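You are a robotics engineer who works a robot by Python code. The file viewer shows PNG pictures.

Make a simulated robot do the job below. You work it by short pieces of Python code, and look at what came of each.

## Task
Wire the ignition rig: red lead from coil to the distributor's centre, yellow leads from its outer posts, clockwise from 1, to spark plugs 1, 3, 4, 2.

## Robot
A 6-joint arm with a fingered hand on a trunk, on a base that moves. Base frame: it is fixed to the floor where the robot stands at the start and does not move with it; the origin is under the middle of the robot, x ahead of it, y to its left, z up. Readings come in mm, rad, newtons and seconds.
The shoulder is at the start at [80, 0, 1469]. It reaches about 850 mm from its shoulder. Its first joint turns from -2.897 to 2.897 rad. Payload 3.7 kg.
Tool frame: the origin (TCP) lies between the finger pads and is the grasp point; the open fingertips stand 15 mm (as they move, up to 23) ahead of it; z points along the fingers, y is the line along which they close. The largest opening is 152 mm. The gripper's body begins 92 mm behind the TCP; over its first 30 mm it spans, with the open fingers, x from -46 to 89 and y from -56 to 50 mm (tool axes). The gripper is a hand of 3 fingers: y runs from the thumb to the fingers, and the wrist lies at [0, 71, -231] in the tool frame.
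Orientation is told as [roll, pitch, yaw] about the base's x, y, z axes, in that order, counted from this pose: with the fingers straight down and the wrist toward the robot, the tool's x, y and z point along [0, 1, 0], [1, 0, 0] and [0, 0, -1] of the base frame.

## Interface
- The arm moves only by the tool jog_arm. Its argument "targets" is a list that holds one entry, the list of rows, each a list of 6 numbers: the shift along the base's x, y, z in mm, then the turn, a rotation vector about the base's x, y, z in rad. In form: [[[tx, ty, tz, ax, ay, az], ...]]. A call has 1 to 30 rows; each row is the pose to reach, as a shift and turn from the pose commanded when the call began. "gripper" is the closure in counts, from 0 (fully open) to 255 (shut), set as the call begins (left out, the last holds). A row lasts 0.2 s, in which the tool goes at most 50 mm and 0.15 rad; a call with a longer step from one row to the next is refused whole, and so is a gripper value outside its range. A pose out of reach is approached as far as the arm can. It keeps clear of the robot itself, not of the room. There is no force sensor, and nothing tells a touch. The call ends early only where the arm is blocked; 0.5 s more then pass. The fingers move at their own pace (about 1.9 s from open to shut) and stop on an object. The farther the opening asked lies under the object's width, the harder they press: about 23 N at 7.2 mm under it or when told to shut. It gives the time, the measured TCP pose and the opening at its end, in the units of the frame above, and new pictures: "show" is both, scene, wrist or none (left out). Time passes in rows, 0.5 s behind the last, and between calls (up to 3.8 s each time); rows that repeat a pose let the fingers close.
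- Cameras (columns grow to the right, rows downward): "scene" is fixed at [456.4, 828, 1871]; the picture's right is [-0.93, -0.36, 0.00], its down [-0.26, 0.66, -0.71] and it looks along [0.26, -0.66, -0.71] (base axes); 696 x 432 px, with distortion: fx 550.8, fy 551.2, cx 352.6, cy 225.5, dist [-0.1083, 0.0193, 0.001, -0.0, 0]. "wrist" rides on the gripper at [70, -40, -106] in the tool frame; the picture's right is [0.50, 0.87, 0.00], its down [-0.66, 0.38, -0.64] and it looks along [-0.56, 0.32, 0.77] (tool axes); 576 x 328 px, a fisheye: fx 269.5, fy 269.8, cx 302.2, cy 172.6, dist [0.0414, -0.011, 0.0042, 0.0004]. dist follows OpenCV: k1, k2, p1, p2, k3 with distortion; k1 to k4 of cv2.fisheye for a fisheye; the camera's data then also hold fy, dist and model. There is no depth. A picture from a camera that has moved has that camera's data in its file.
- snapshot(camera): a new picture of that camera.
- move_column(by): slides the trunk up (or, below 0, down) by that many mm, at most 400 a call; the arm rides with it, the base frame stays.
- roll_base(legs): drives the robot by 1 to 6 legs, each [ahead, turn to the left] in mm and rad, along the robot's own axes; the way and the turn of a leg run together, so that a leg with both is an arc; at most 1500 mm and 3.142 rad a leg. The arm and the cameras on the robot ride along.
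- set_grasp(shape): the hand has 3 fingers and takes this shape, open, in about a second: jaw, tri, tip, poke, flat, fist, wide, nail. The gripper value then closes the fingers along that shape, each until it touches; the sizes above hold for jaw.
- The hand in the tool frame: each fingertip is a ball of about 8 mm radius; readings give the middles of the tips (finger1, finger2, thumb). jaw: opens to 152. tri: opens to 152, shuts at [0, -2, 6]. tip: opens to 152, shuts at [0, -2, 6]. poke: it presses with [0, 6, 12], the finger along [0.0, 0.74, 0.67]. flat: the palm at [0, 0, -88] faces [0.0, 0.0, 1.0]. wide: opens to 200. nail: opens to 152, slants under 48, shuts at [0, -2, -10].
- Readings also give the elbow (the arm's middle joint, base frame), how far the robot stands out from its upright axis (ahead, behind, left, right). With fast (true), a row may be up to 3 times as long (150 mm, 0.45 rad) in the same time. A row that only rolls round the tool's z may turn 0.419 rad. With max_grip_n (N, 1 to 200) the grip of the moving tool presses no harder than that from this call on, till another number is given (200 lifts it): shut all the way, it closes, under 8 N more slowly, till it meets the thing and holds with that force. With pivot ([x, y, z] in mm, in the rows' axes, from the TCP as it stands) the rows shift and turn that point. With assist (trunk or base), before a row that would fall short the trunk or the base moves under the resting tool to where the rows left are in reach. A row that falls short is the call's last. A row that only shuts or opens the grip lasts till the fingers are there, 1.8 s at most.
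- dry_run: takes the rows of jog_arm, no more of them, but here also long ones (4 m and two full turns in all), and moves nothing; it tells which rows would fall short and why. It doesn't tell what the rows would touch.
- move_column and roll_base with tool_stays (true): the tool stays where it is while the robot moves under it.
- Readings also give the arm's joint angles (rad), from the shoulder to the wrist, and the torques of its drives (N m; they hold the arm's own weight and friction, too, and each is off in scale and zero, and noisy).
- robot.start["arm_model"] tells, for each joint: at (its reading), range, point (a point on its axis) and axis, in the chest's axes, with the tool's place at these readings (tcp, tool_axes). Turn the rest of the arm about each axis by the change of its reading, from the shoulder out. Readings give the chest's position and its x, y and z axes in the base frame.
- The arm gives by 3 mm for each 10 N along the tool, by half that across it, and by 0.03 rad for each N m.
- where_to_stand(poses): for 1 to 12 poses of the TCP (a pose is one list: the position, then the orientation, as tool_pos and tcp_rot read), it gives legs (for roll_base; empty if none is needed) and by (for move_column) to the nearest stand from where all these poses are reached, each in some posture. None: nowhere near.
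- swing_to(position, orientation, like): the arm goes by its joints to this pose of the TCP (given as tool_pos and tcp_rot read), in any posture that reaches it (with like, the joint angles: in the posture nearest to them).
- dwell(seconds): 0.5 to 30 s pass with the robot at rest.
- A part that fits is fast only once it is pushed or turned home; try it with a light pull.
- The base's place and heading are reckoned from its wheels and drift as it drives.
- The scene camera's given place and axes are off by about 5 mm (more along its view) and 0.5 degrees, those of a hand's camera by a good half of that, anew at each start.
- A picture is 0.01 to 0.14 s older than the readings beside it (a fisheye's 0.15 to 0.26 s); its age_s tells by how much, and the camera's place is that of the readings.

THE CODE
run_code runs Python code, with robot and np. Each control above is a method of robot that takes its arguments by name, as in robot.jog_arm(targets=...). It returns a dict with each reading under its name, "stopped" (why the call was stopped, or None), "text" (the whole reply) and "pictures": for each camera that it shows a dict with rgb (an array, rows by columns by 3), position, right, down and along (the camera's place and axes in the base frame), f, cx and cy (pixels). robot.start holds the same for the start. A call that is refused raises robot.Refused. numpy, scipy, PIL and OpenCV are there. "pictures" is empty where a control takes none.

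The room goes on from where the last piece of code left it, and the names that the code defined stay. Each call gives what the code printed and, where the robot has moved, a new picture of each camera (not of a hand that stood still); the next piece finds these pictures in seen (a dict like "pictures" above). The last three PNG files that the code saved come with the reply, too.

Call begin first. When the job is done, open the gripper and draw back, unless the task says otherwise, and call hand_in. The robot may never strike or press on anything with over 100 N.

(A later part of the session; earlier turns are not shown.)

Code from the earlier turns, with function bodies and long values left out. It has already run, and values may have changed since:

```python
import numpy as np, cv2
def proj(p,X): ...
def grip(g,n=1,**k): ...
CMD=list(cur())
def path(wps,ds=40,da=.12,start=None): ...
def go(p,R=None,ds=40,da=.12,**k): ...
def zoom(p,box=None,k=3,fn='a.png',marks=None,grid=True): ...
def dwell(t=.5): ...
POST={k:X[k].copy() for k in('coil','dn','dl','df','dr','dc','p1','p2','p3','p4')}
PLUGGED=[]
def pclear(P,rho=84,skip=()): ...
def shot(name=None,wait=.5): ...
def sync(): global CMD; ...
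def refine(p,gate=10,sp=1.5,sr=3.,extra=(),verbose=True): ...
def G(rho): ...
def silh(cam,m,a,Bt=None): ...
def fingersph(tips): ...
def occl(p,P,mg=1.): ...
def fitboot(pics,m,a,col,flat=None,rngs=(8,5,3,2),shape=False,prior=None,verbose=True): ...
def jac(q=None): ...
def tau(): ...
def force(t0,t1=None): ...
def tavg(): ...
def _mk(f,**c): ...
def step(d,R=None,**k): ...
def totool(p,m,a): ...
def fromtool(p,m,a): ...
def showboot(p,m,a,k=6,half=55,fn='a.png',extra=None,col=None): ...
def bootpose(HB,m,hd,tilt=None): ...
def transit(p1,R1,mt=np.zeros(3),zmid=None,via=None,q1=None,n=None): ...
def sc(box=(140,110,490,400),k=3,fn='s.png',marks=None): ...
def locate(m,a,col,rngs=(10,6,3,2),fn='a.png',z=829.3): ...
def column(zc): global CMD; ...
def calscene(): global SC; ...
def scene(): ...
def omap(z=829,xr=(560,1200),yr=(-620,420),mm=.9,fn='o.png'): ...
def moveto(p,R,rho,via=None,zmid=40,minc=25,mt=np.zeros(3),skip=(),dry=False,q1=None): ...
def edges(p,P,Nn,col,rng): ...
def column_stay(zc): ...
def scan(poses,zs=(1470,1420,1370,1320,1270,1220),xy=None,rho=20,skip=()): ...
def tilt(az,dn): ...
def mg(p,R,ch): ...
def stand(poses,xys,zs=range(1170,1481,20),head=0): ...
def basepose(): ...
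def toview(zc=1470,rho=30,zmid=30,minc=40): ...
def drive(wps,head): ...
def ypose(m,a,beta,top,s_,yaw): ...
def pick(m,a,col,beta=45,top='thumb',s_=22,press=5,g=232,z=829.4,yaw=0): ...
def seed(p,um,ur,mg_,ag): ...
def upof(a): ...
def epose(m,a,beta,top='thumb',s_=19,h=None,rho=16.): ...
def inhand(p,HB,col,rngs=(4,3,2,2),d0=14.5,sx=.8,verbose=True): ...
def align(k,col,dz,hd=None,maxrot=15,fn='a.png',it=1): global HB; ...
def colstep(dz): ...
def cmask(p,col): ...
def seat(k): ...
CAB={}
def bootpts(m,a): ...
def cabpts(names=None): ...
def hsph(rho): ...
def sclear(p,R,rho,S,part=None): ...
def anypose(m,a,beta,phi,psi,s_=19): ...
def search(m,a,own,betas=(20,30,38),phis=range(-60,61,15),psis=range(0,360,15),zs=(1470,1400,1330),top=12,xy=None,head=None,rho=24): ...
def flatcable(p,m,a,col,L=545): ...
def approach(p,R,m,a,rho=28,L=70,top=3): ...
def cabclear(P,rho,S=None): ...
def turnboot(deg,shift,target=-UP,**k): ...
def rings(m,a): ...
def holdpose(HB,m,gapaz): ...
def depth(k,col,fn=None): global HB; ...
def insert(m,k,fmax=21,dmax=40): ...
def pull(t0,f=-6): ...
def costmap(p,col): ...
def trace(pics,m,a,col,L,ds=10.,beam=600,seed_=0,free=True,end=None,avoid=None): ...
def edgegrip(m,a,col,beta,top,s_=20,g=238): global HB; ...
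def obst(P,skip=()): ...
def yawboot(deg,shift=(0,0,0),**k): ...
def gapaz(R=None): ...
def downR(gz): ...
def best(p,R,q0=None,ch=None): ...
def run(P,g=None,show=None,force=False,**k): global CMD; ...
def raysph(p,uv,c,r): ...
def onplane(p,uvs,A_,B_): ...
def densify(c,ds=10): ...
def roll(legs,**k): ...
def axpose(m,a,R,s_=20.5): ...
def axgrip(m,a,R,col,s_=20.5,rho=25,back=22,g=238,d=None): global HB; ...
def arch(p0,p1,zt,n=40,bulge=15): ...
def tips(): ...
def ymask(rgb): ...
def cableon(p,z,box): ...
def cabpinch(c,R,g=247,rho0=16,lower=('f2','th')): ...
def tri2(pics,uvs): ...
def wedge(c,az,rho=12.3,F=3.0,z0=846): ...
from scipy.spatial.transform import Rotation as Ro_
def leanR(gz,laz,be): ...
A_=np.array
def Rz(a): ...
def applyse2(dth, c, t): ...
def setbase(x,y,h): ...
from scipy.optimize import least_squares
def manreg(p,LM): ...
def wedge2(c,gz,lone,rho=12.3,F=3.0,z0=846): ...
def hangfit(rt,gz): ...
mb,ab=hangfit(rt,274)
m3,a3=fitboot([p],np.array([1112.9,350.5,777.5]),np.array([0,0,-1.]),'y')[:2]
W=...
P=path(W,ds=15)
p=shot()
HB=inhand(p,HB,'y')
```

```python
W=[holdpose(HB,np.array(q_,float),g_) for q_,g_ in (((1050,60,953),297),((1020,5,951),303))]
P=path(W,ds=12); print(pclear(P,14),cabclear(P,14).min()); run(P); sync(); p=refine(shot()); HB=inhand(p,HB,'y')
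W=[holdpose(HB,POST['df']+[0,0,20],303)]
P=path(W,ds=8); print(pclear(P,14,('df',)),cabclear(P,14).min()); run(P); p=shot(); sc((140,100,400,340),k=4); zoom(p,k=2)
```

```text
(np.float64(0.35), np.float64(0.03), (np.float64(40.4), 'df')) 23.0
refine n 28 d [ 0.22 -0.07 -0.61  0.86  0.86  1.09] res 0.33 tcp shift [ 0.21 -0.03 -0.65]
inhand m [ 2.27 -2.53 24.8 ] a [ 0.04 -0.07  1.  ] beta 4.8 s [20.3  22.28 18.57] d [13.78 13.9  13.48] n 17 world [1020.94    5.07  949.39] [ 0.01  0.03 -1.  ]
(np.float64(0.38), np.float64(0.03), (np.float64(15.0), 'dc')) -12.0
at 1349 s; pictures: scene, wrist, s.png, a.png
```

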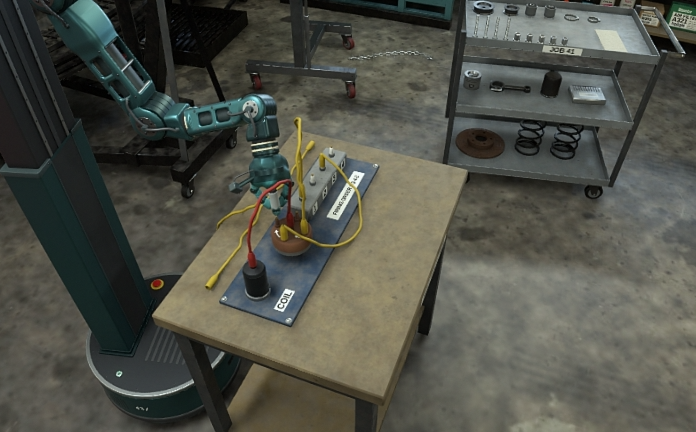

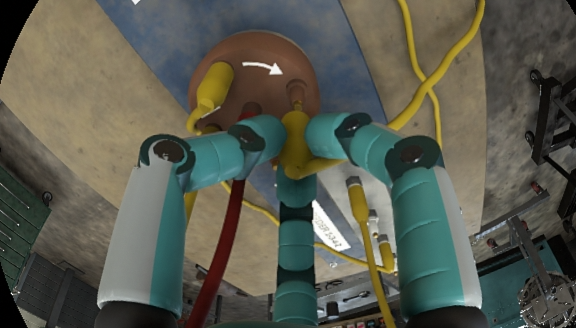

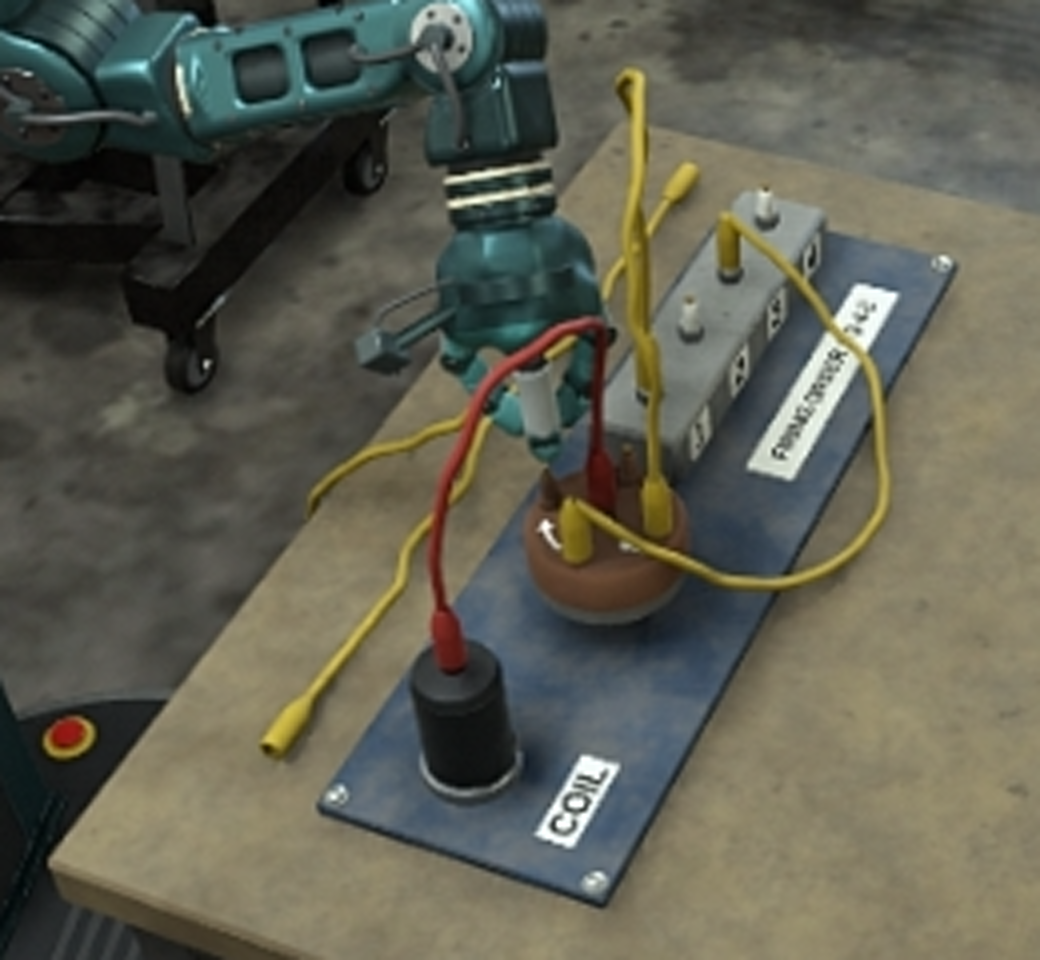

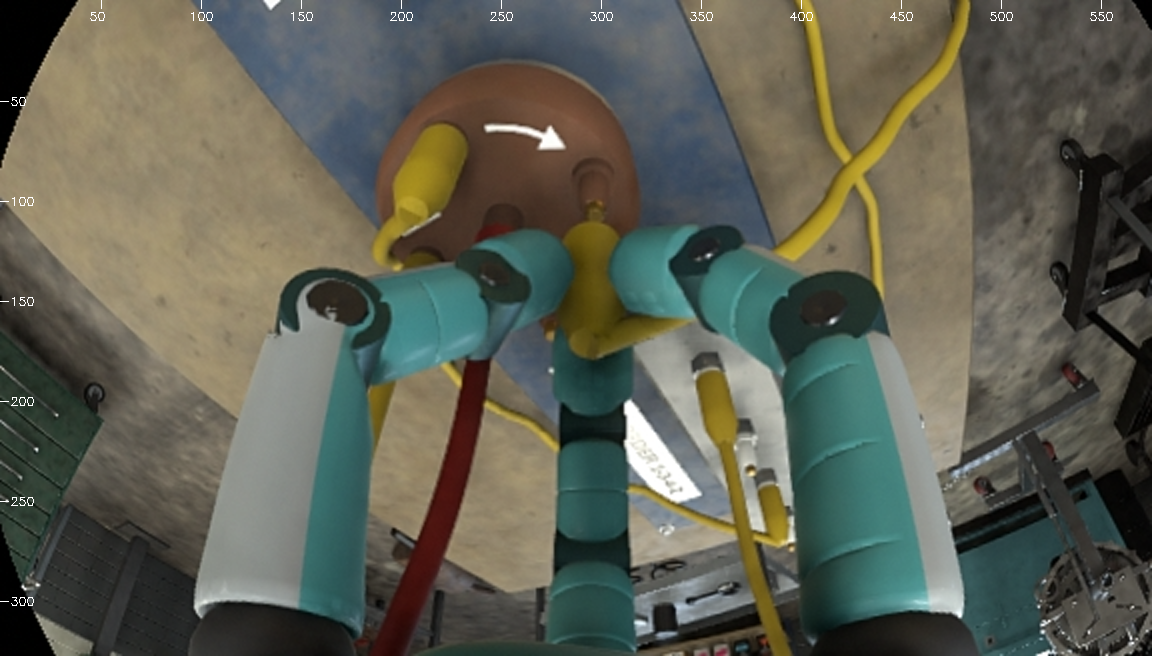

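```python
r=align('df','y',11,it=2); m=r[1]; print(np.round(proj(r[0],POST['df']),1))
```

```text
refine n 26 d [-0.11  0.54 -0.35 -0.25  1.16  1.72] res 0.17 tcp shift [-0.09  0.45 -0.29]
inhand m [ 2.42 -2.58 24.9 ] a [ 0.04 -0.07  1.  ] beta 4.5 s [20.32 22.37 18.76] d [13.81 14.07 13.33] n 19 world [979.44  -5.22 949.9 ] [ 0.  0. -1.]
 mouth err [ 0.01  1.2  19.51] tilt 0.1
refine n 21 d [-0.15  0.32 -0.59 -1.04  1.91  1.37] res 0.19 tcp shift [-0.24  0.16 -0.44]
inhand m [ 2.69 -2.63 25.07] a [ 0.05 -0.07  1.  ] beta 4.6 s [20.45 22.49 18.98] d [13.7  14.07 13.3 ] n 18 world [979.38  -6.09 941.35] [ 0.01  0.   -1.  ]
 mouth err [-0.06  0.33 10.96] tilt 0.4
refine n 20 d [-0.58  0.28 -0.21 -1.33  1.22  1.69] res 0.24 tcp shift [-0.57  0.08 -0.06]
inhand m [ 2.72 -2.68 24.89] a [ 0.05 -0.07  1.  ] beta 4.9 s [20.31 22.34 18.73] d [13.64 14.08 13.33] n 19 world [978.49  -6.41 942.02] [-0.01  0.   -1.  ]
 mouth err [-0.94  0.01 11.63] tilt 0.3 q [ 0.09  0.33  0.    1.53 -0.56 -1.55 -2.03]
[296.9 111.1]
at 1362 s; pictures: scene, wrist, a.png
```

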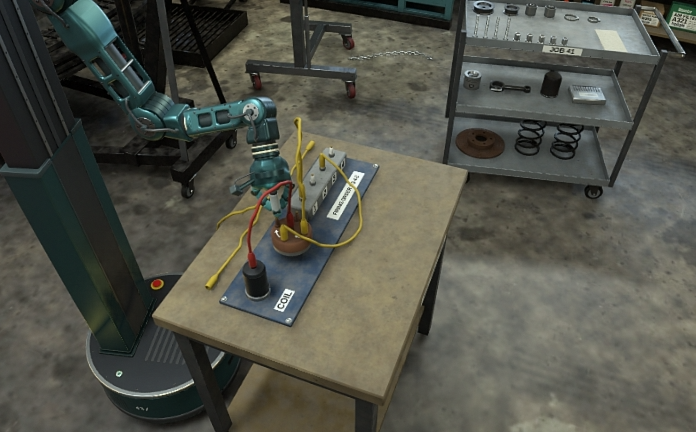

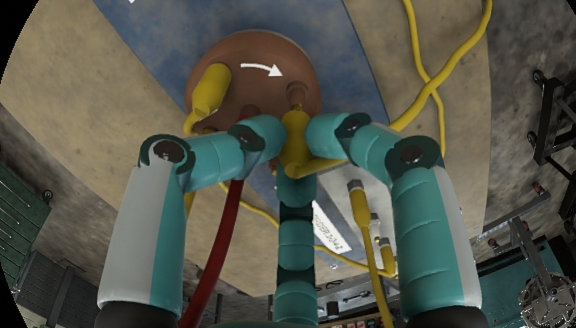

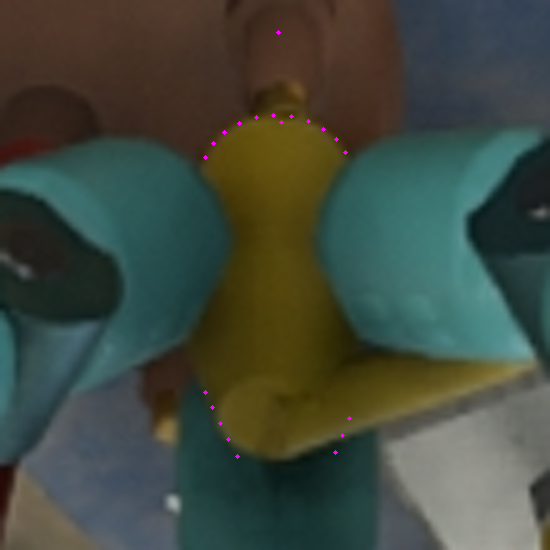

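```python
import cv2
def paint(p,uvs,rad=7):
    q=dict(p); im=p['rgb'].copy()
    for uv,src in uvs:
        col=np.median(im[src[1]-2:src[1]+3,src[0]-2:src[0]+3].reshape(-1,3),0)
        cv2.circle(im,(int(uv[0]),int(uv[1])),rad,col.tolist(),-1)
    q['rgb']=im; return q
p=r[0]; zoom(p,box=(260,95,340,195),k=7,fn='b.png')
q=paint(p,[((310,171),(297,160)),((312,163),(297,160))],8)
H2=inhand(q,(np.array([0,-1,26.]),np.array([0,0,1.])),'y')
mw=p['T'][0]+p['T'][1]@H2[0]; showboot(q,mw,p['T'][1]@H2[1],col='y',k=5); print(mw-POST['df'])
```

```text
inhand m [ 4.51 -3.81 21.26] a [ 0.1  -0.16  0.98] beta 11.0 s [17.11 20.34 14.36] d [12.78 14.63 13.51] n 22 world [979.37  -4.19 945.48] [-0.01  0.11 -0.99]
[-0.06  2.23 15.09]
at 1362 s; pictures: b.png, a.png
```

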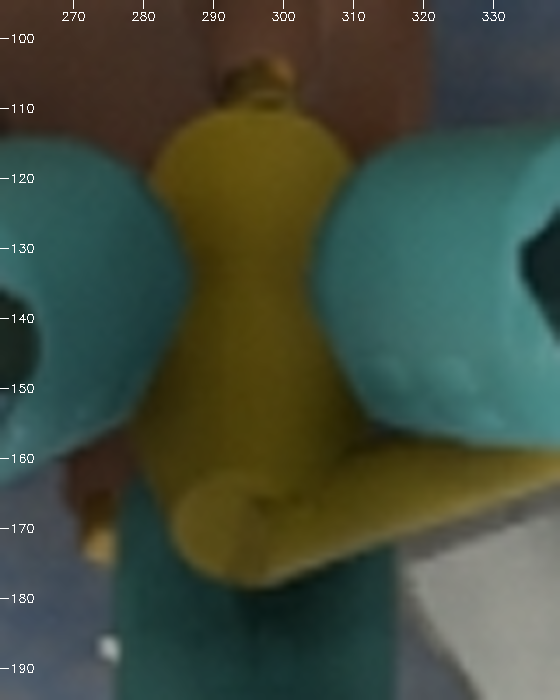

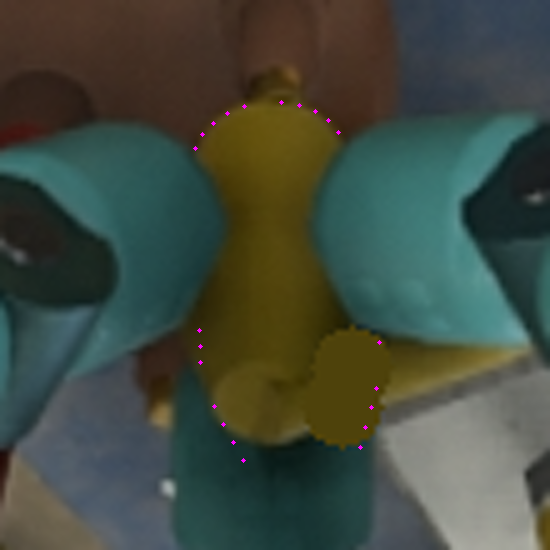

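```python
def inhand2(p,H,uroot,Lr=43.0,d0=13.7):
    T=p['T']; um=np.ravel(proj(p,T[0]+T[1]@H[0])); tp=np.array(p['tips'])
    def un(v): a=np.array([v[3],v[4],1.]); return v[:3],a/np.linalg.norm(a)
    def res(v):
        m_,a_=un(v); w=tp-m_; d=np.linalg.norm(w-np.outer(w@a_,a_),axis=1)
        return np.r_[(np.ravel(proj(p,T[0]+T[1]@m_))-um)/0.4,(np.ravel(proj(p,T[0]+T[1]@(m_-Lr*a_)))-uroot)/0.7,(d-d0)/0.7]
    r_=least_squares(res,np.r_[H[0],H[1][:2]]); m_,a_=un(r_.x)
    print('inhand2',np.round(m_,2),np.round(a_,3),'res',np.round(r_.fun,1),'world',np.round(T[0]+T[1]@m_,2),np.round(T[1]@a_,3)); return m_,a_
H1=inhand(p,HB,'y'); T=p['T']; print('root px by fit',proj(p,T[0]+T[1]@(H1[0]-43*H1[1])))
H2=inhand2(p,H1,np.array([293.3,170.]))
print(T[0]+T[1]@H2[0]-POST['df'])
```

```text
inhand m [ 2.72 -2.68 24.89] a [ 0.05 -0.07  1.  ] beta 4.9 s [20.32 22.34 18.73] d [13.64 14.08 13.33] n 19 world [978.49  -6.41 942.02] [-0.  0. -1.]
root px by fit [297.8  177.78]
inhand2 [ 0.86 -1.62 28.69] [-0.    0.01  1.  ] res [ 0.4  0.   0.6  0.   1.3  0.1 -1.3] world [977.51  -8.63 938.4 ] [-0.   -0.09 -1.  ]
[-1.93 -2.21  8.01]
at 1362 s; pictures: none, as the robot has not moved
```

```python
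def align2(k,dz,uroot,it=2):
    global HB
    for i in range(it+1):
        p=refine(shot(),verbose=False); H1=inhand(p,HB,'y',verbose=False); H=inhand2(p,H1,np.array(uroot,float)); T=p['T']
        mw=T[0]+T[1]@H[0]; aw=T[1]@H[1]; e=mw-POST[k]; print(' mouth err',np.round(e,2),'tilt',round(np.degrees(np.arccos(-aw[2])),1))
        if i==it: break
        ax=np.cross(aw,[0,0,-1.]); Rd=Ro_.from_rotvec(ax).as_matrix()
        pn=POST[k]+[0,0,dz]-Rd@T[1]@H[0]
        go(CMD[0]+pn-T[0],Rd@CMD[1],ds=6)
    return p,mw,H
p,m,H=align2('df',10,(294.6,170)); zoom(p,box=(260,95,340,195),k=7,fn='b.png')
```

```text
inhand2 [ 0.98 -1.67 28.85] [-0.   -0.01  1.  ] res [ 0.3  0.   0.4  0.   1.   0.1 -1. ] world [977.7   -8.68 938.42] [-0.01 -0.08 -1.  ]
 mouth err [-1.74 -2.26  8.03] tilt 4.5
inhand2 [ 1.1  -1.82 29.01] [ 0.   -0.01  1.  ] res [ 0.3  0.   0.5  0.   1.   0.1 -1. ] world [980.07  -6.54 939.41] [ 0.  0. -1.]
 mouth err [ 0.64 -0.12  9.02] tilt 0.2
inhand2 [ 1.17 -1.85 29.08] [ 0.01 -0.01  1.  ] res [ 0.3  0.   0.5  0.   1.   0.1 -1. ] world [979.27  -6.47 940.16] [ 0.    0.01 -1.  ]
 mouth err [-0.17 -0.05  9.77] tilt 0.4
at 1377 s; pictures: scene, wrist, b.png
```

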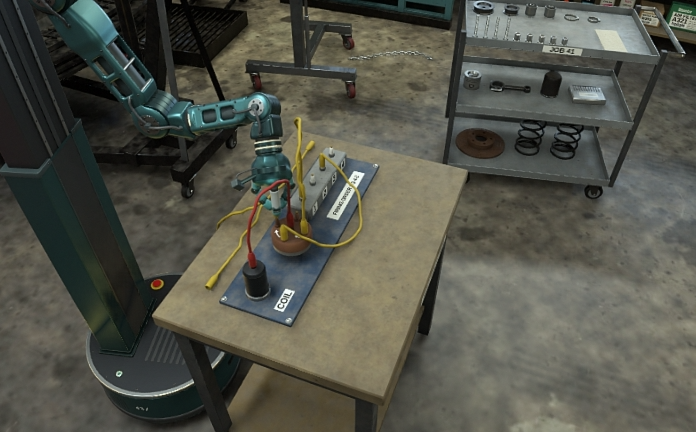

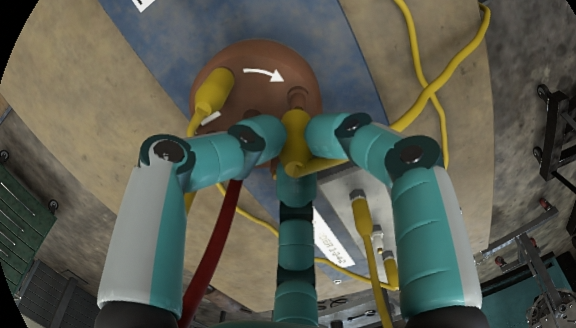

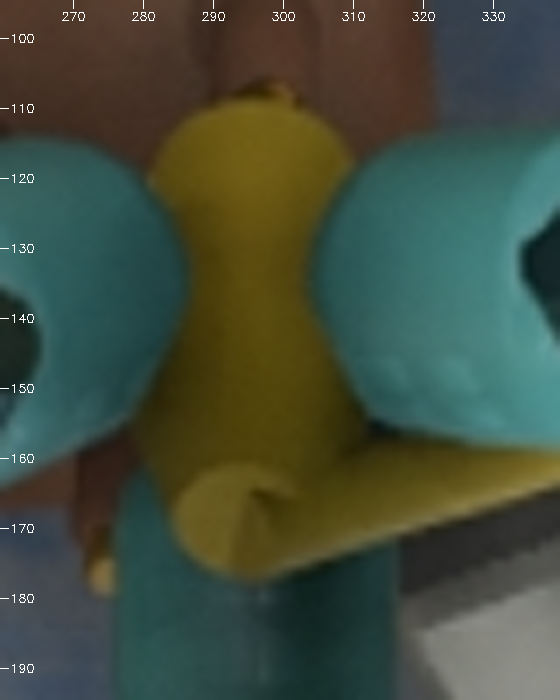

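```python
t0=insert(m,'df',fmax=23,dmax=42); mm=depth('df','y',fn='b.png')
```

```text
1/0.7:-0(0,-0) -2/-1.4:-1(-0,0) -5/-5.0:0(-0,-0) -8/-8.7:-0(-0,-0) -10/-9.6:1(-0,-0) -12/-10.6:2(-1,-0) -14/-11.4:4(-0,-0) -16/-12.3:5(-0,-0) -18/-15.4:4(0,-0) -20/-16.7:7(0,-0) -22/-17.9:9(1,-0) -24/-18.2:11(1,-0) -26/-18.3:14(2,-0) -28/-21.7:13(2,-0) -30/-23.1:14(2,-0) -32/-23.3:18(3,-0) -34/-23.5:20(4,-2) -36/-23.7:24(5,-2)
inhand m [ 3.82 -2.47 23.87] a [ 0.12 -0.11  0.99] beta 9.2 s [19.87 22.51 19.67] d [12.58 13.24 12.88] n 19 world [981.5   -4.35 912.94] [ 0.03  0.15 -0.99]
 DEPTH [  2.07   2.07 -17.45] tilt 8.8
at 1390 s; pictures: scene, wrist, b.png
```

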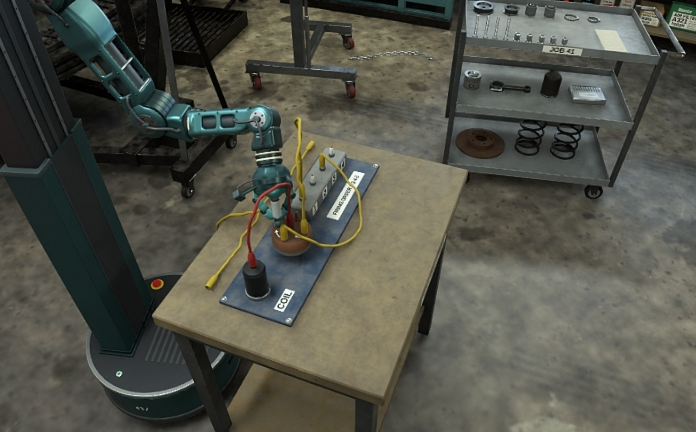

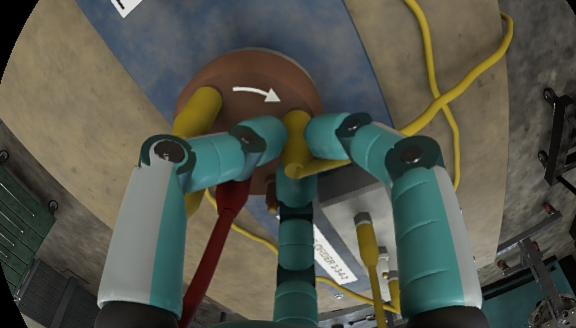

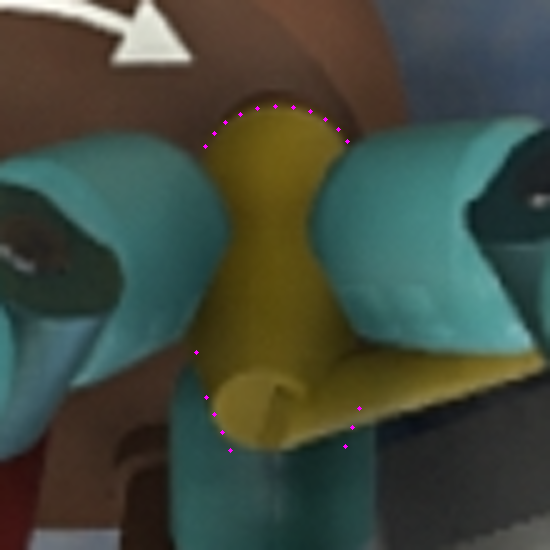

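```python
pull(t0,-7); f=force(t0); print(f)
assert f[2]<-6
step([0,0,-4]); grip(G(27)); PLUGGED.append('df'); step([2,0,44],ds=8); pA=refine(shot()); step([45,10,5],ds=10); pB=refine(shot())
mm,aa=fitboot([pA,pB],POST['df']-[0,0,21],np.array([0,0,-1.]),'y')[:2]; print(mm-POST['df']); zoom(pA,k=2,fn='b.png')
step([45,20,0],ds=15); pC=refine(shot()); zoom(pC,k=2); sc((100,100,400,340),k=3)
```

```text
pull 17 10 3 1 -5 -8
[ 0.01 -0.43 -8.47]
refine n 23 d [ 0.39  0.06 -0.29  0.18  0.72  2.87] res 0.28 tcp shift [ 0.51 -0.03 -0.27]
refine n 27 d [-0.1   0.95  0.28 -1.64  0.06  3.4 ] res 0.2 tcp shift [0.13 0.65 0.39]
boot [980.21  -6.06 910.54] [ 0.01  0.02 -1.  ] az 51.5 n [46, 8] res 0.16 
[  0.78   0.36 -19.85]
refine n 22 d [-0.21  0.99 -0.52 -1.12  0.15  3.08] res 0.27 tcp shift [-0.02  0.76 -0.44]
at 1401 s; pictures: scene, wrist, b.png, a.png, s.png
```

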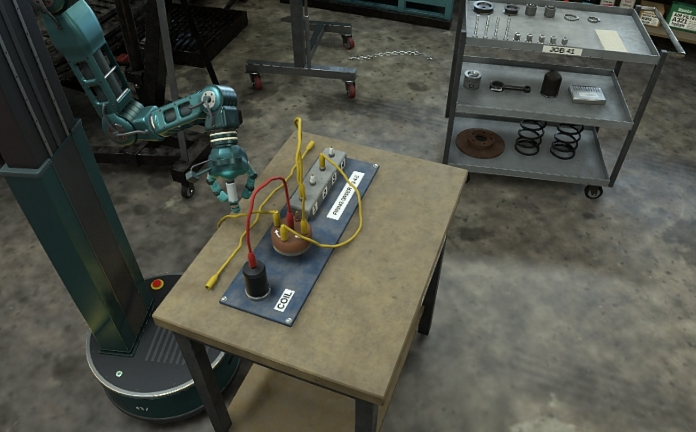

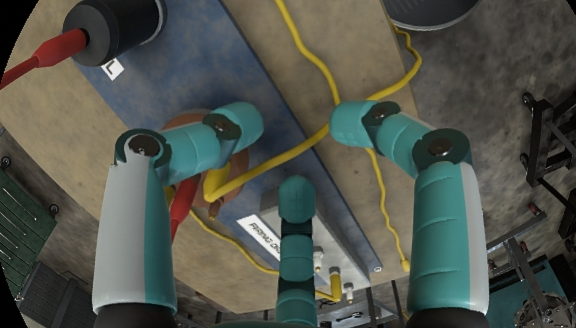

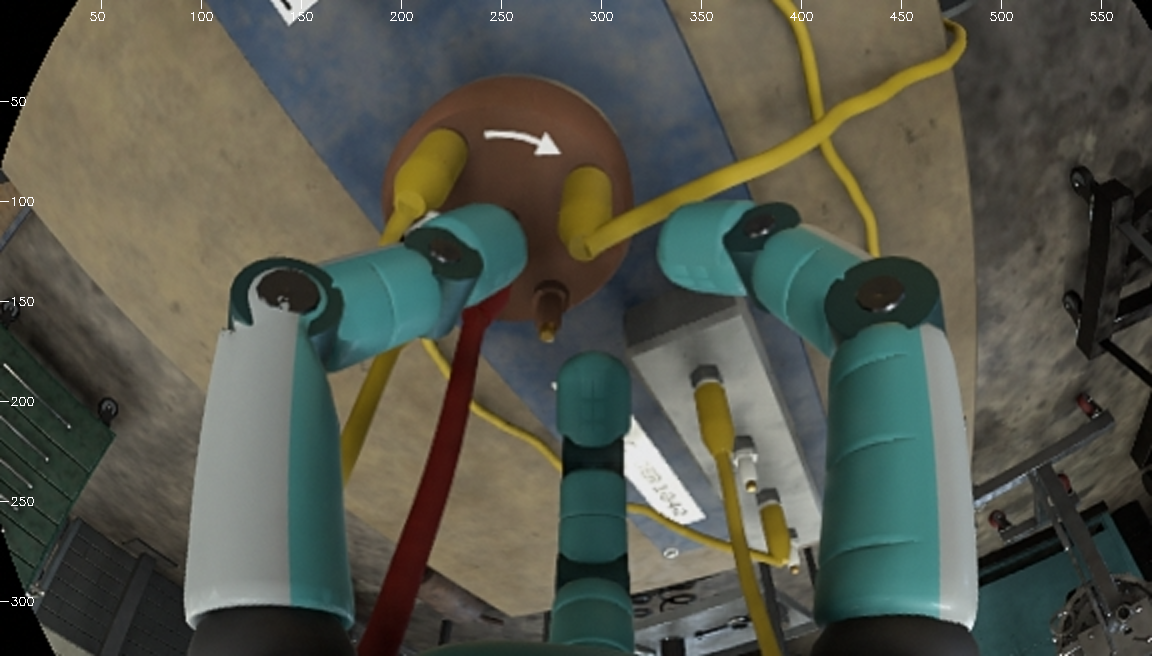

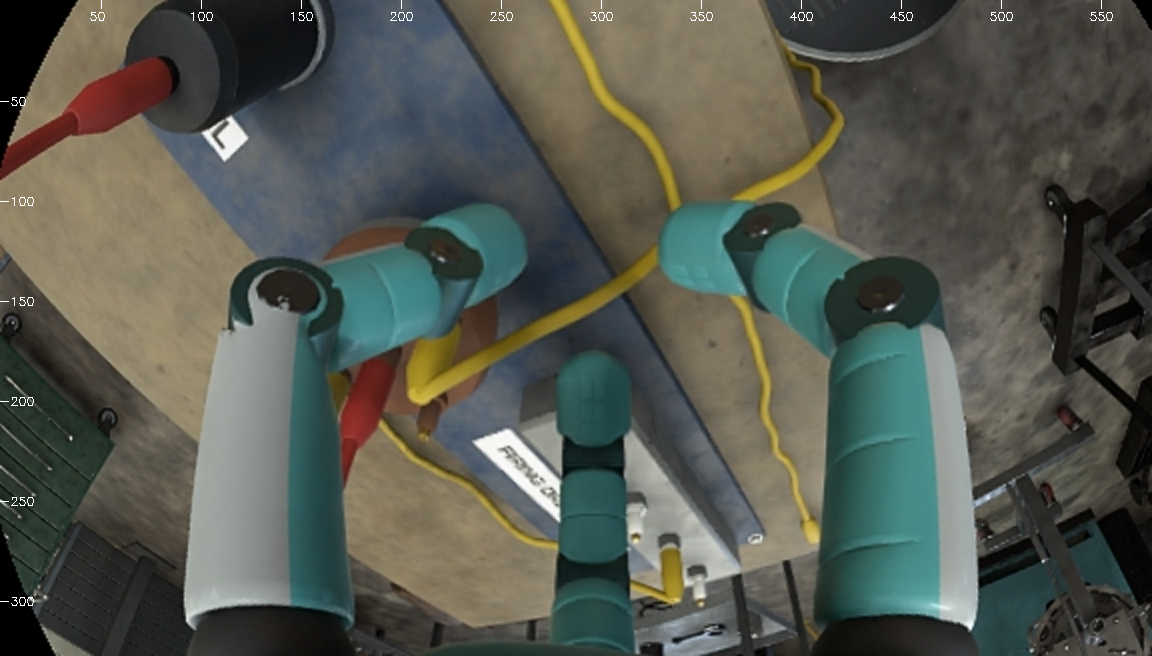

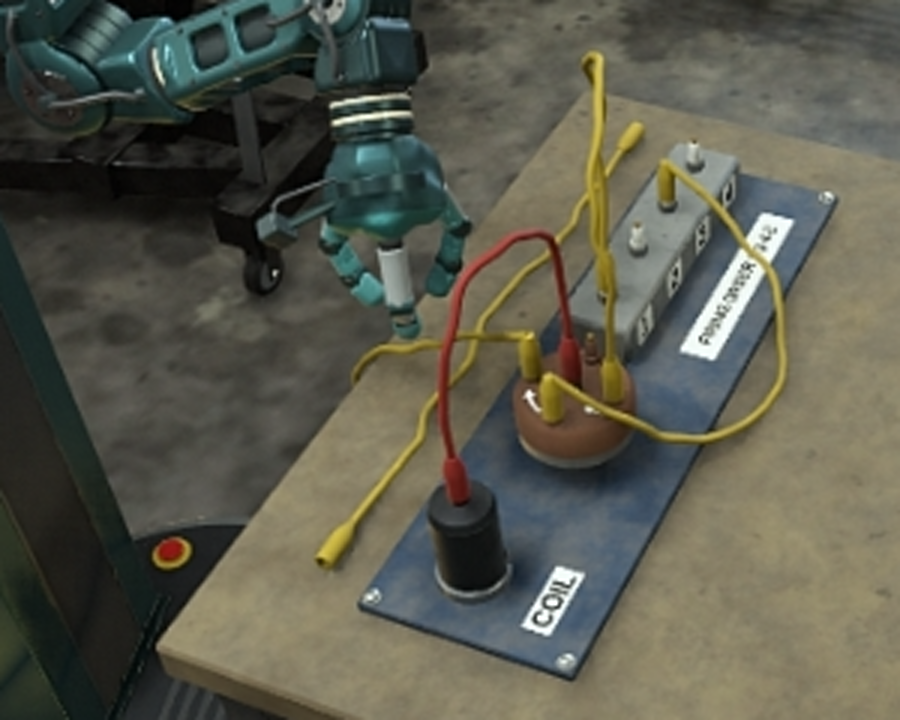

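```python
pD=pC; step([40,-10,0]); pD=refine(shot()); sD=scene()
cc,*_=trace([pA,pB,pC,pD,sD],POST['df']-[0,0,21],np.array([0,0,-1.]),'y',300); print(np.round(cc[::2]))
for gz,be in ((145,0),(145,15),(145,25),(135,15)):
    R=leanR(gz,-5,be); print(gz,be)
    scan([(A_([1110,-22,930.]),R),(A_([1110,-22,870.]),R),(A_([1130,-120,920.]),leanR(135,10,be)),(A_([1160,-230,920.]),leanR(140,30,be)),(A_([1200,-340,900.]),downR(145)),(A_([1190,-350,838.]),downR(145))],zs=(1475,1430),rho=20)
```

```text
refine n 21 d [-1.01  1.17  0.31  1.59 -0.42  3.51] res 0.3 tcp shift [-0.73  1.21  0.18]
trace cost/pt/view 0.73 end [1076.28  -55.95  831.18] [-0.89 -0.04  0.46] top 953.0
[[ 979.   -6.  952.]
 [ 999.   -4.  952.]
 [1016.   -7.  944.]
 [1028.  -14.  929.]
 [1039.  -22.  914.]
 [1053.  -27.  902.]
 [1071.  -27.  892.]
 [1088.  -28.  884.]
 [1105.  -31.  873.]
 [1122.  -32.  862.]
 [1139.  -36.  852.]
 [1149.  -43.  838.]
 [1134.  -50.  827.]
 [1114.  -52.  824.]
 [1095.  -54.  824.]
 [1076.  -56.  831.]]
145 0
1475 ['   --   ', '   --   ', '   --   ', '0.15/1.5/85', '0.40/1.2/65', '0.58/0.6/3']
1430 ['   --   ', '   --   ', '   --   ', '0.02/1.6/85', '0.26/1.3/65', '0.48/1.0/3']
145 15
1475 ['   --   ', '0.10/1.6/31', '0.16/1.8/82', '0.32/1.7/82', '0.40/1.2/65', '0.58/0.6/3']
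1430 ['   --   ', '   --   ', '0.02/2.0/82', '0.19/1.9/82', '0.26/1.3/65', '0.48/1.0/3']
145 25
1475 ['0.06/1.9/88', '0.24/1.7/28', '0.20/1.9/81', '0.27/1.8/80', '0.40/1.2/65', '0.58/0.6/3']
1430 ['   --   ', '0.11/1.9/28', '0.19/2.1/81', '0.29/2.0/80', '0.26/1.3/65', '0.48/1.0/3']
135 15
1475 ['   --   ', '0.16/1.6/31', '0.16/1.8/82', '0.32/1.7/82', '0.40/1.2/65', '0.58/0.6/3']
1430 ['   --   ', '0.01/1.8/31', '0.02/2.0/82', '0.19/1.9/82', '0.26/1.3/65', '0.48/1.0/3']
at 1403 s; pictures: scene, wrist
```

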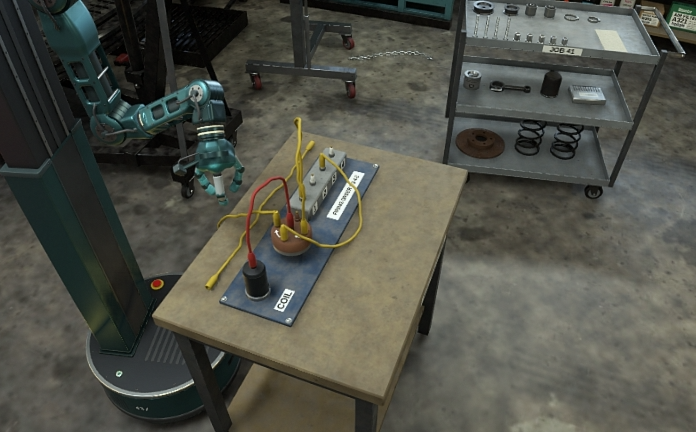

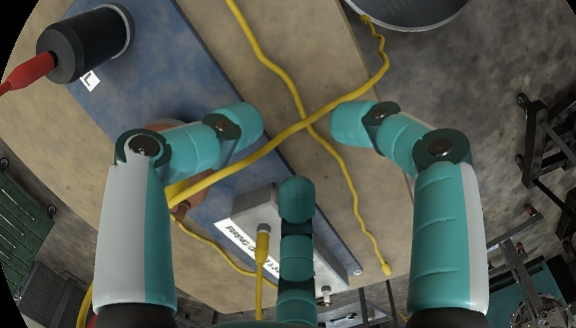

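```python
CAB['C']=densify(np.array([(979,-6,952),(1030,-12,930),(1090,-25,890),(1140,-30,855),(1180,-35,820),(1195,-35,700),(1195,-35,520)],float))
Rc=leanR(142,-5,25)
P=moveto(np.array([1125,-60,935.]),Rc,32,dry=True,via=[np.array([1160,-60,1020.])]) if False else moveto(np.array([1125,-60,935.]),Rc,32,dry=True,zmid=60)
print(cabclear(P,32))
```

```text
moveto 50 (np.float64(0.07), np.float64(0.13), (np.float64(89.2), 'table'))
[ 76.  80.  84.  87.  90.  92.  95.  97.  99. 101. 102. 102. 103. 103. 103. 103. 103. 103. 103. 102. 102. 101. 101. 100.  99.  98.  97.  96.  95.  94.  93.
  92.  90.  89.  88.  87.  86.  85.  82.  79.  77.  74.  71.  68.  64.  61.  57.  54.  49.  42.]
at 1403 s; pictures: none, as the robot has not moved
```

```python
grip(G(32)); run(P); sync(); pE=refine(shot()); zoom(pE,k=2,fn='b.png'); step([0,30,0]); pF=refine(shot()); zoom(pF,k=2)
cc,*_=trace([pA,pC,pD,pE,pF],POST['df']-[0,0,21],np.array([0,0,-1.]),'y',260); print(np.round(cc[::2]))
```

```text
refine n 16 d [-1.97  0.66 -0.3   3.74 -0.22  1.63] res 0.28 tcp shift [-2.08  0.98 -0.01]
refine n 13 d [-1.06  0.83  0.22  0.39  2.26  2.01] res 0.37 tcp shift [-1.44  0.8   0.32]
trace cost/pt/view 0.67 end [1084.34   18.31  823.96] [-0.38  0.93  0.04] top 952.0
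[[ 979.   -6.  952.]
 [ 999.   -6.  949.]
 [1012.  -12.  935.]
 [1025.  -18.  922.]
 [1042.  -23.  912.]
 [1060.  -24.  904.]
 [1076.  -26.  892.]
 [1091.  -29.  879.]
 [1102.  -36.  866.]
 [1097.  -43.  848.]
 [1089.  -38.  831.]
 [1089.  -20.  824.]
 [1091.   -1.  824.]
 [1084.   18.  824.]]
at 1416 s; pictures: scene, wrist, b.png, a.png
```

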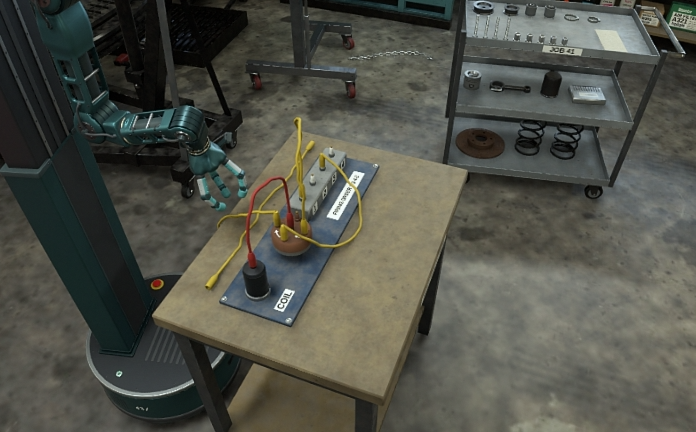

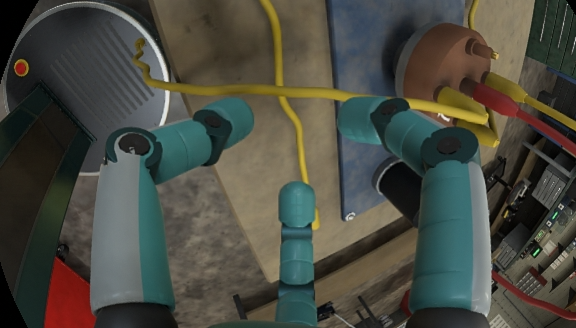

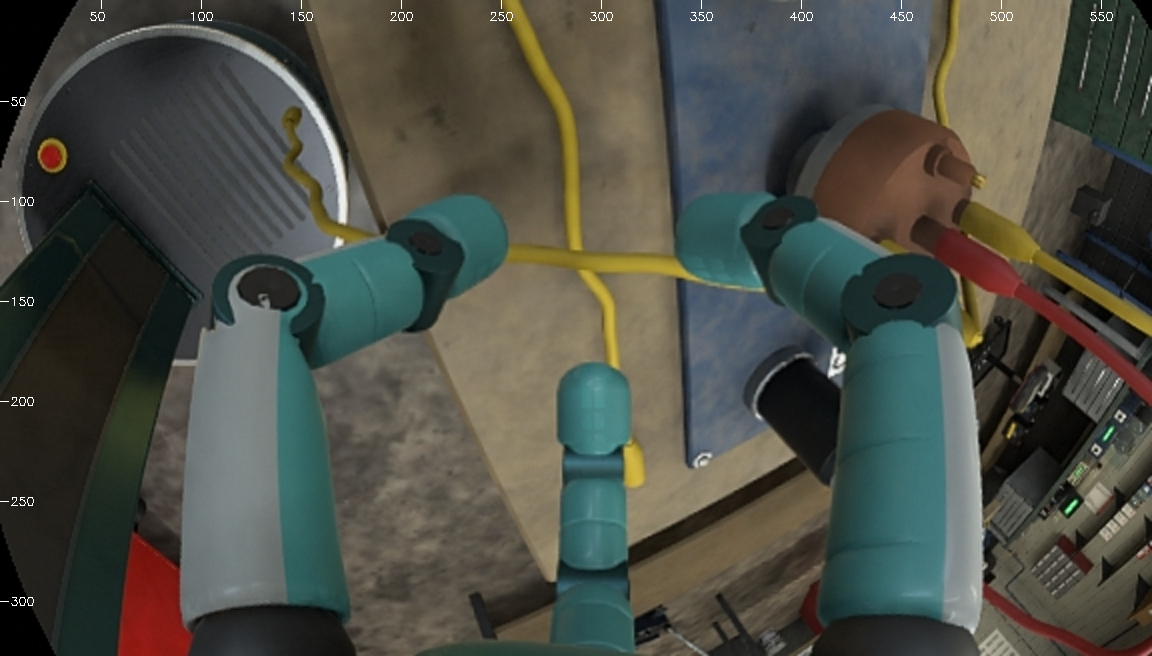

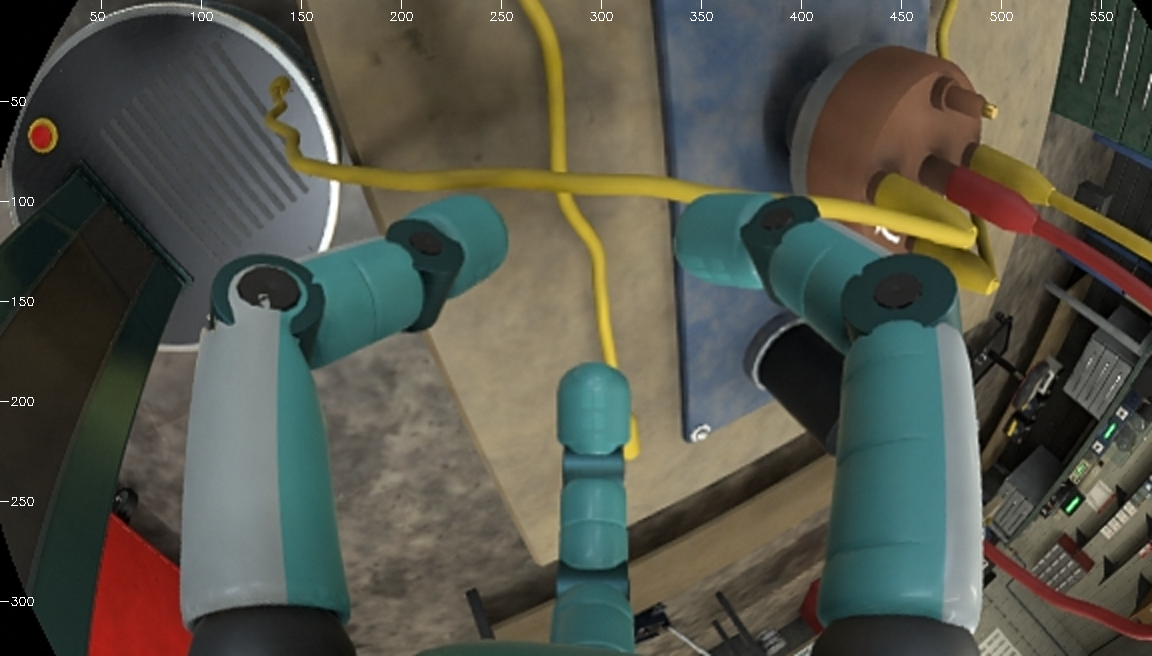

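```python
c=np.array([1098,-30,877.]); pc=c+10*Rc[:,2]+np.array([-1,-5.5,0])
go(pc-35*Rc[:,2],Rc); P=path([(pc,Rc)],ds=8); print(pclear(P,32)); run(P); p=shot(); zoom(p,k=2,fn='b.png')
step([1,3,0]); grip(247); dwell(0.5); p=shot(); zoom(p,k=2); print(p['tips'].tolist())
```

```text
(np.float64(0.22), np.float64(0.03), (np.float64(22.2), 'table'))
[[9.4, 5.5, 5.4], [-10.0, 5.1, 5.8], [0.2, -10.4, 5.9]]
at 1422 s; pictures: scene, wrist, b.png, a.png
```

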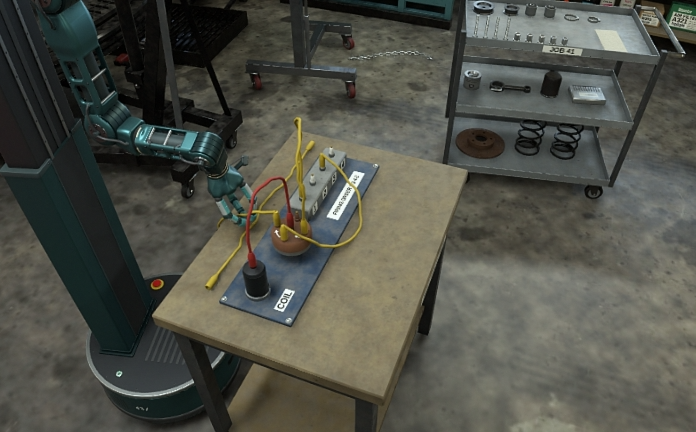

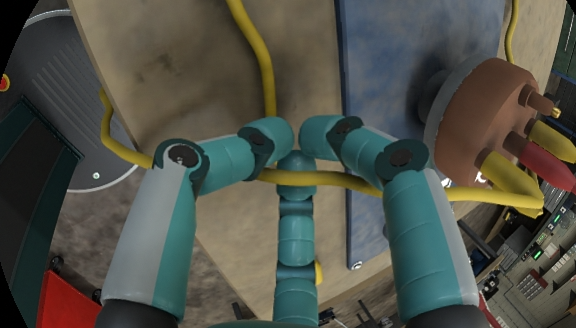

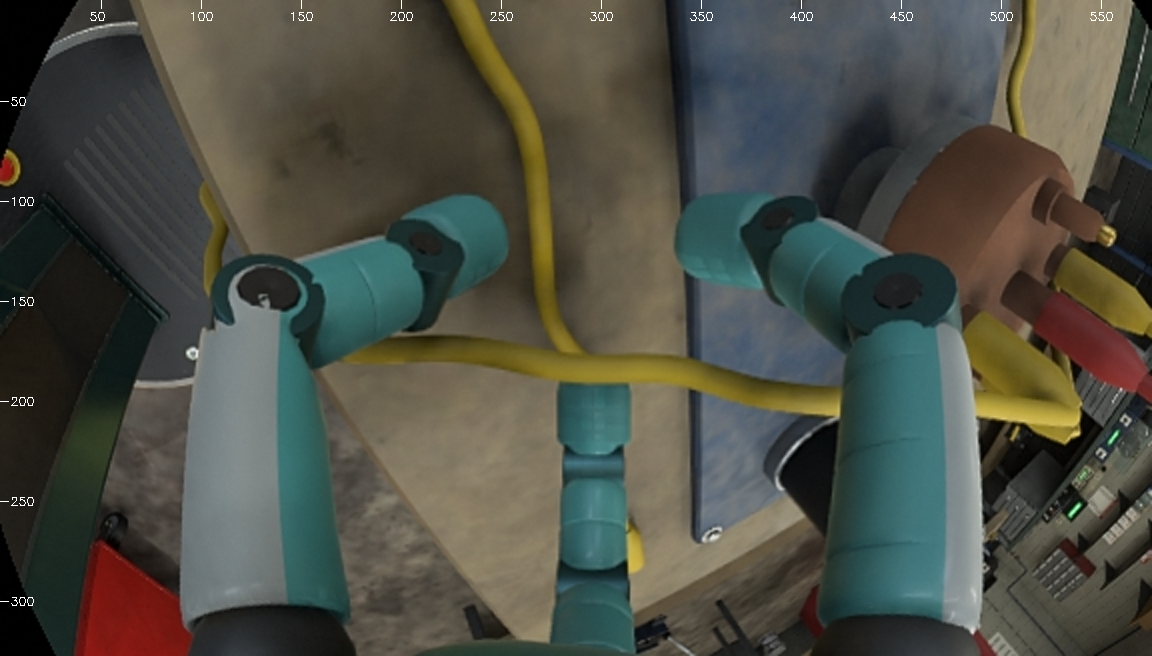

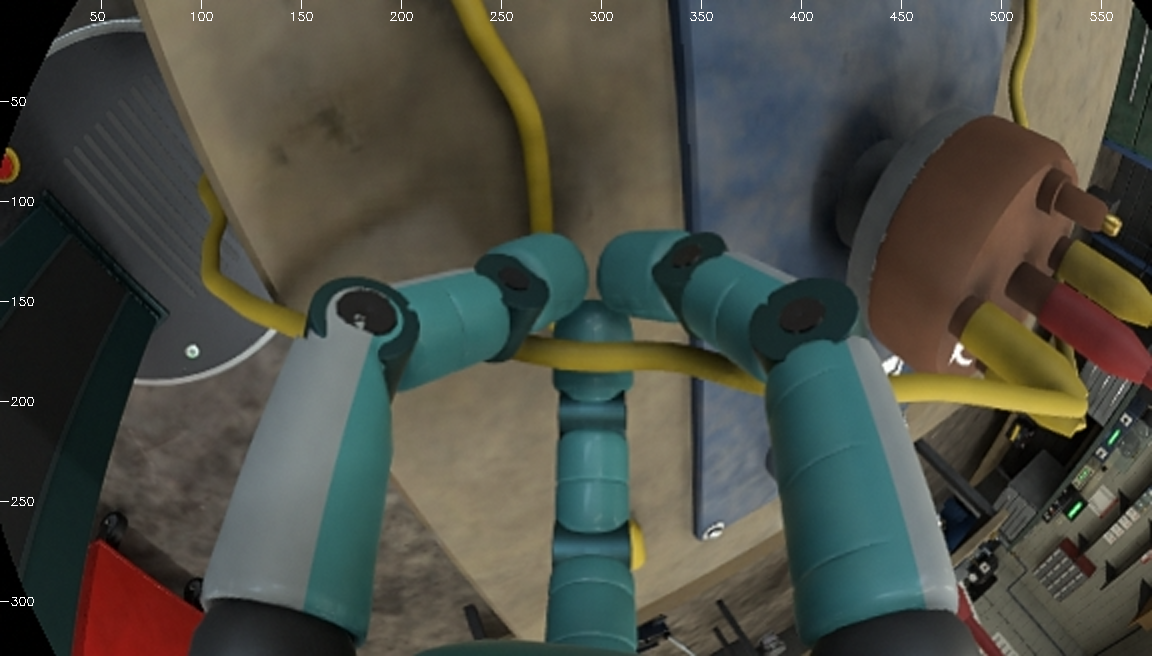

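```python
grip(251)
def tension(anchor,d=10):
    u=anchor-CMD[0]; u/=np.linalg.norm(u); t1=tau(); step(u*d); f=-force(t1); step(-u*d); return round(float(f@u),1)
anc=POST['df']+[0,0,22]
go(np.array([1105,-60,890.]),leanR(140,0,25),ds=8); print(tension(anc))
go(np.array([1120,-105,905.]),leanR(136,10,22),ds=8); print(tension(anc))
p=shot(); zoom(p,k=2); sc((100,100,400,340),k=3)
```

```text
1.6
3.6
at 1430 s; pictures: scene, wrist, a.png, s.png
```

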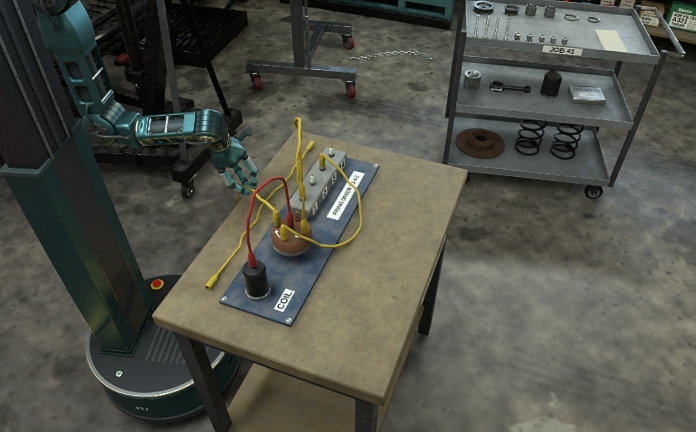

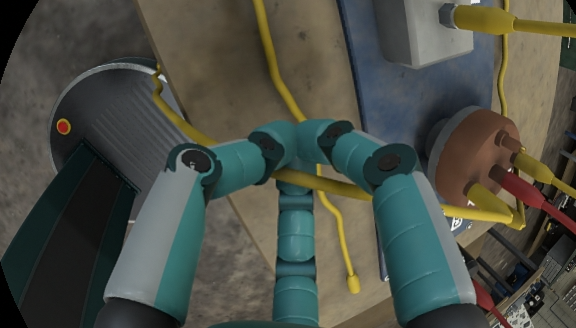

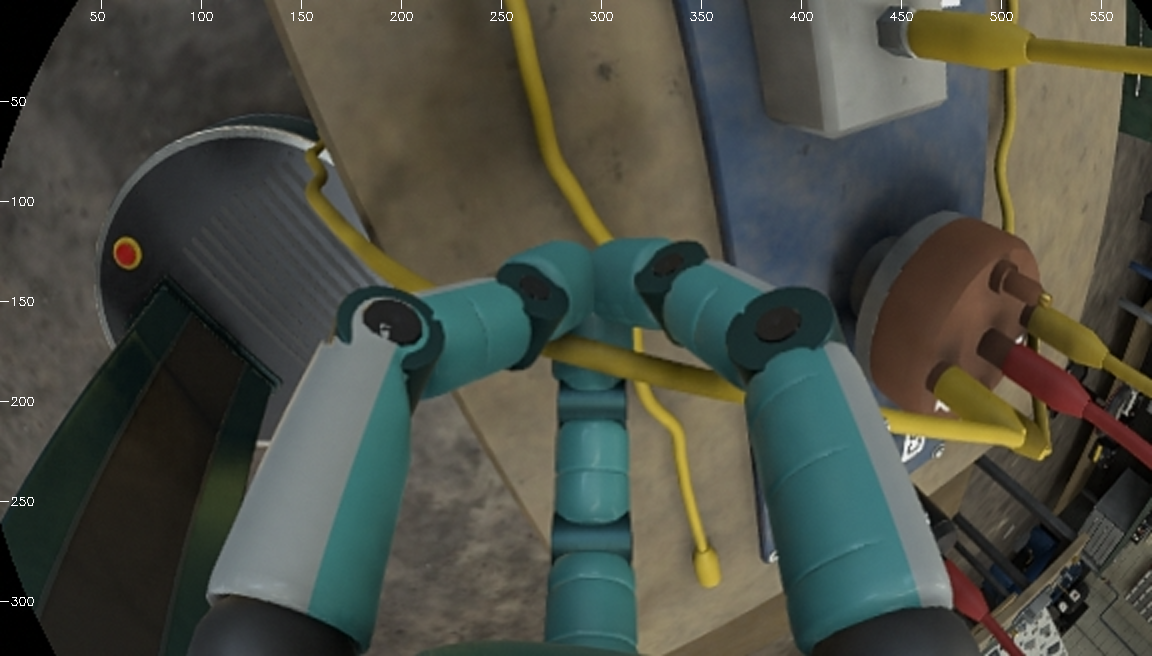

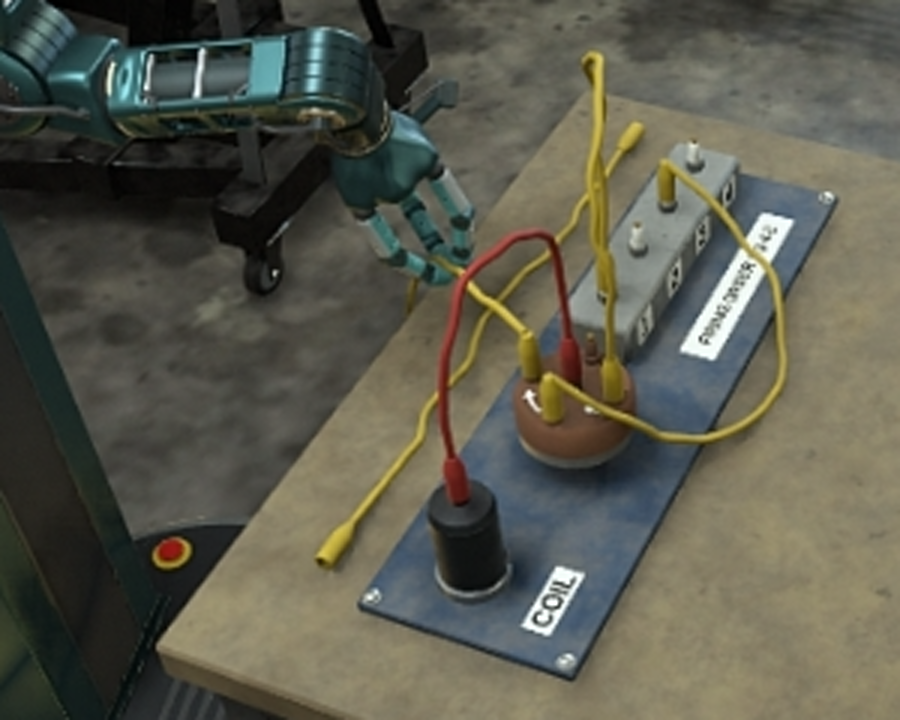

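```python
go(np.array([1138,-165,905.]),leanR(136,20,18),ds=8); print(tension(anc))
go(np.array([1155,-230,905.]),leanR(138,30,14),ds=8); print(tension(anc))
p=shot(); zoom(p,k=2,fn='b.png')
go(np.array([1168,-300,900.]),leanR(140,40,6),ds=8); print(tension(anc))
p=shot(); zoom(p,k=2); sc((100,60,400,300),k=3)
```

```text
4.8
2.7
4.3
at 1445 s; pictures: scene, wrist, b.png, a.png, s.png
```

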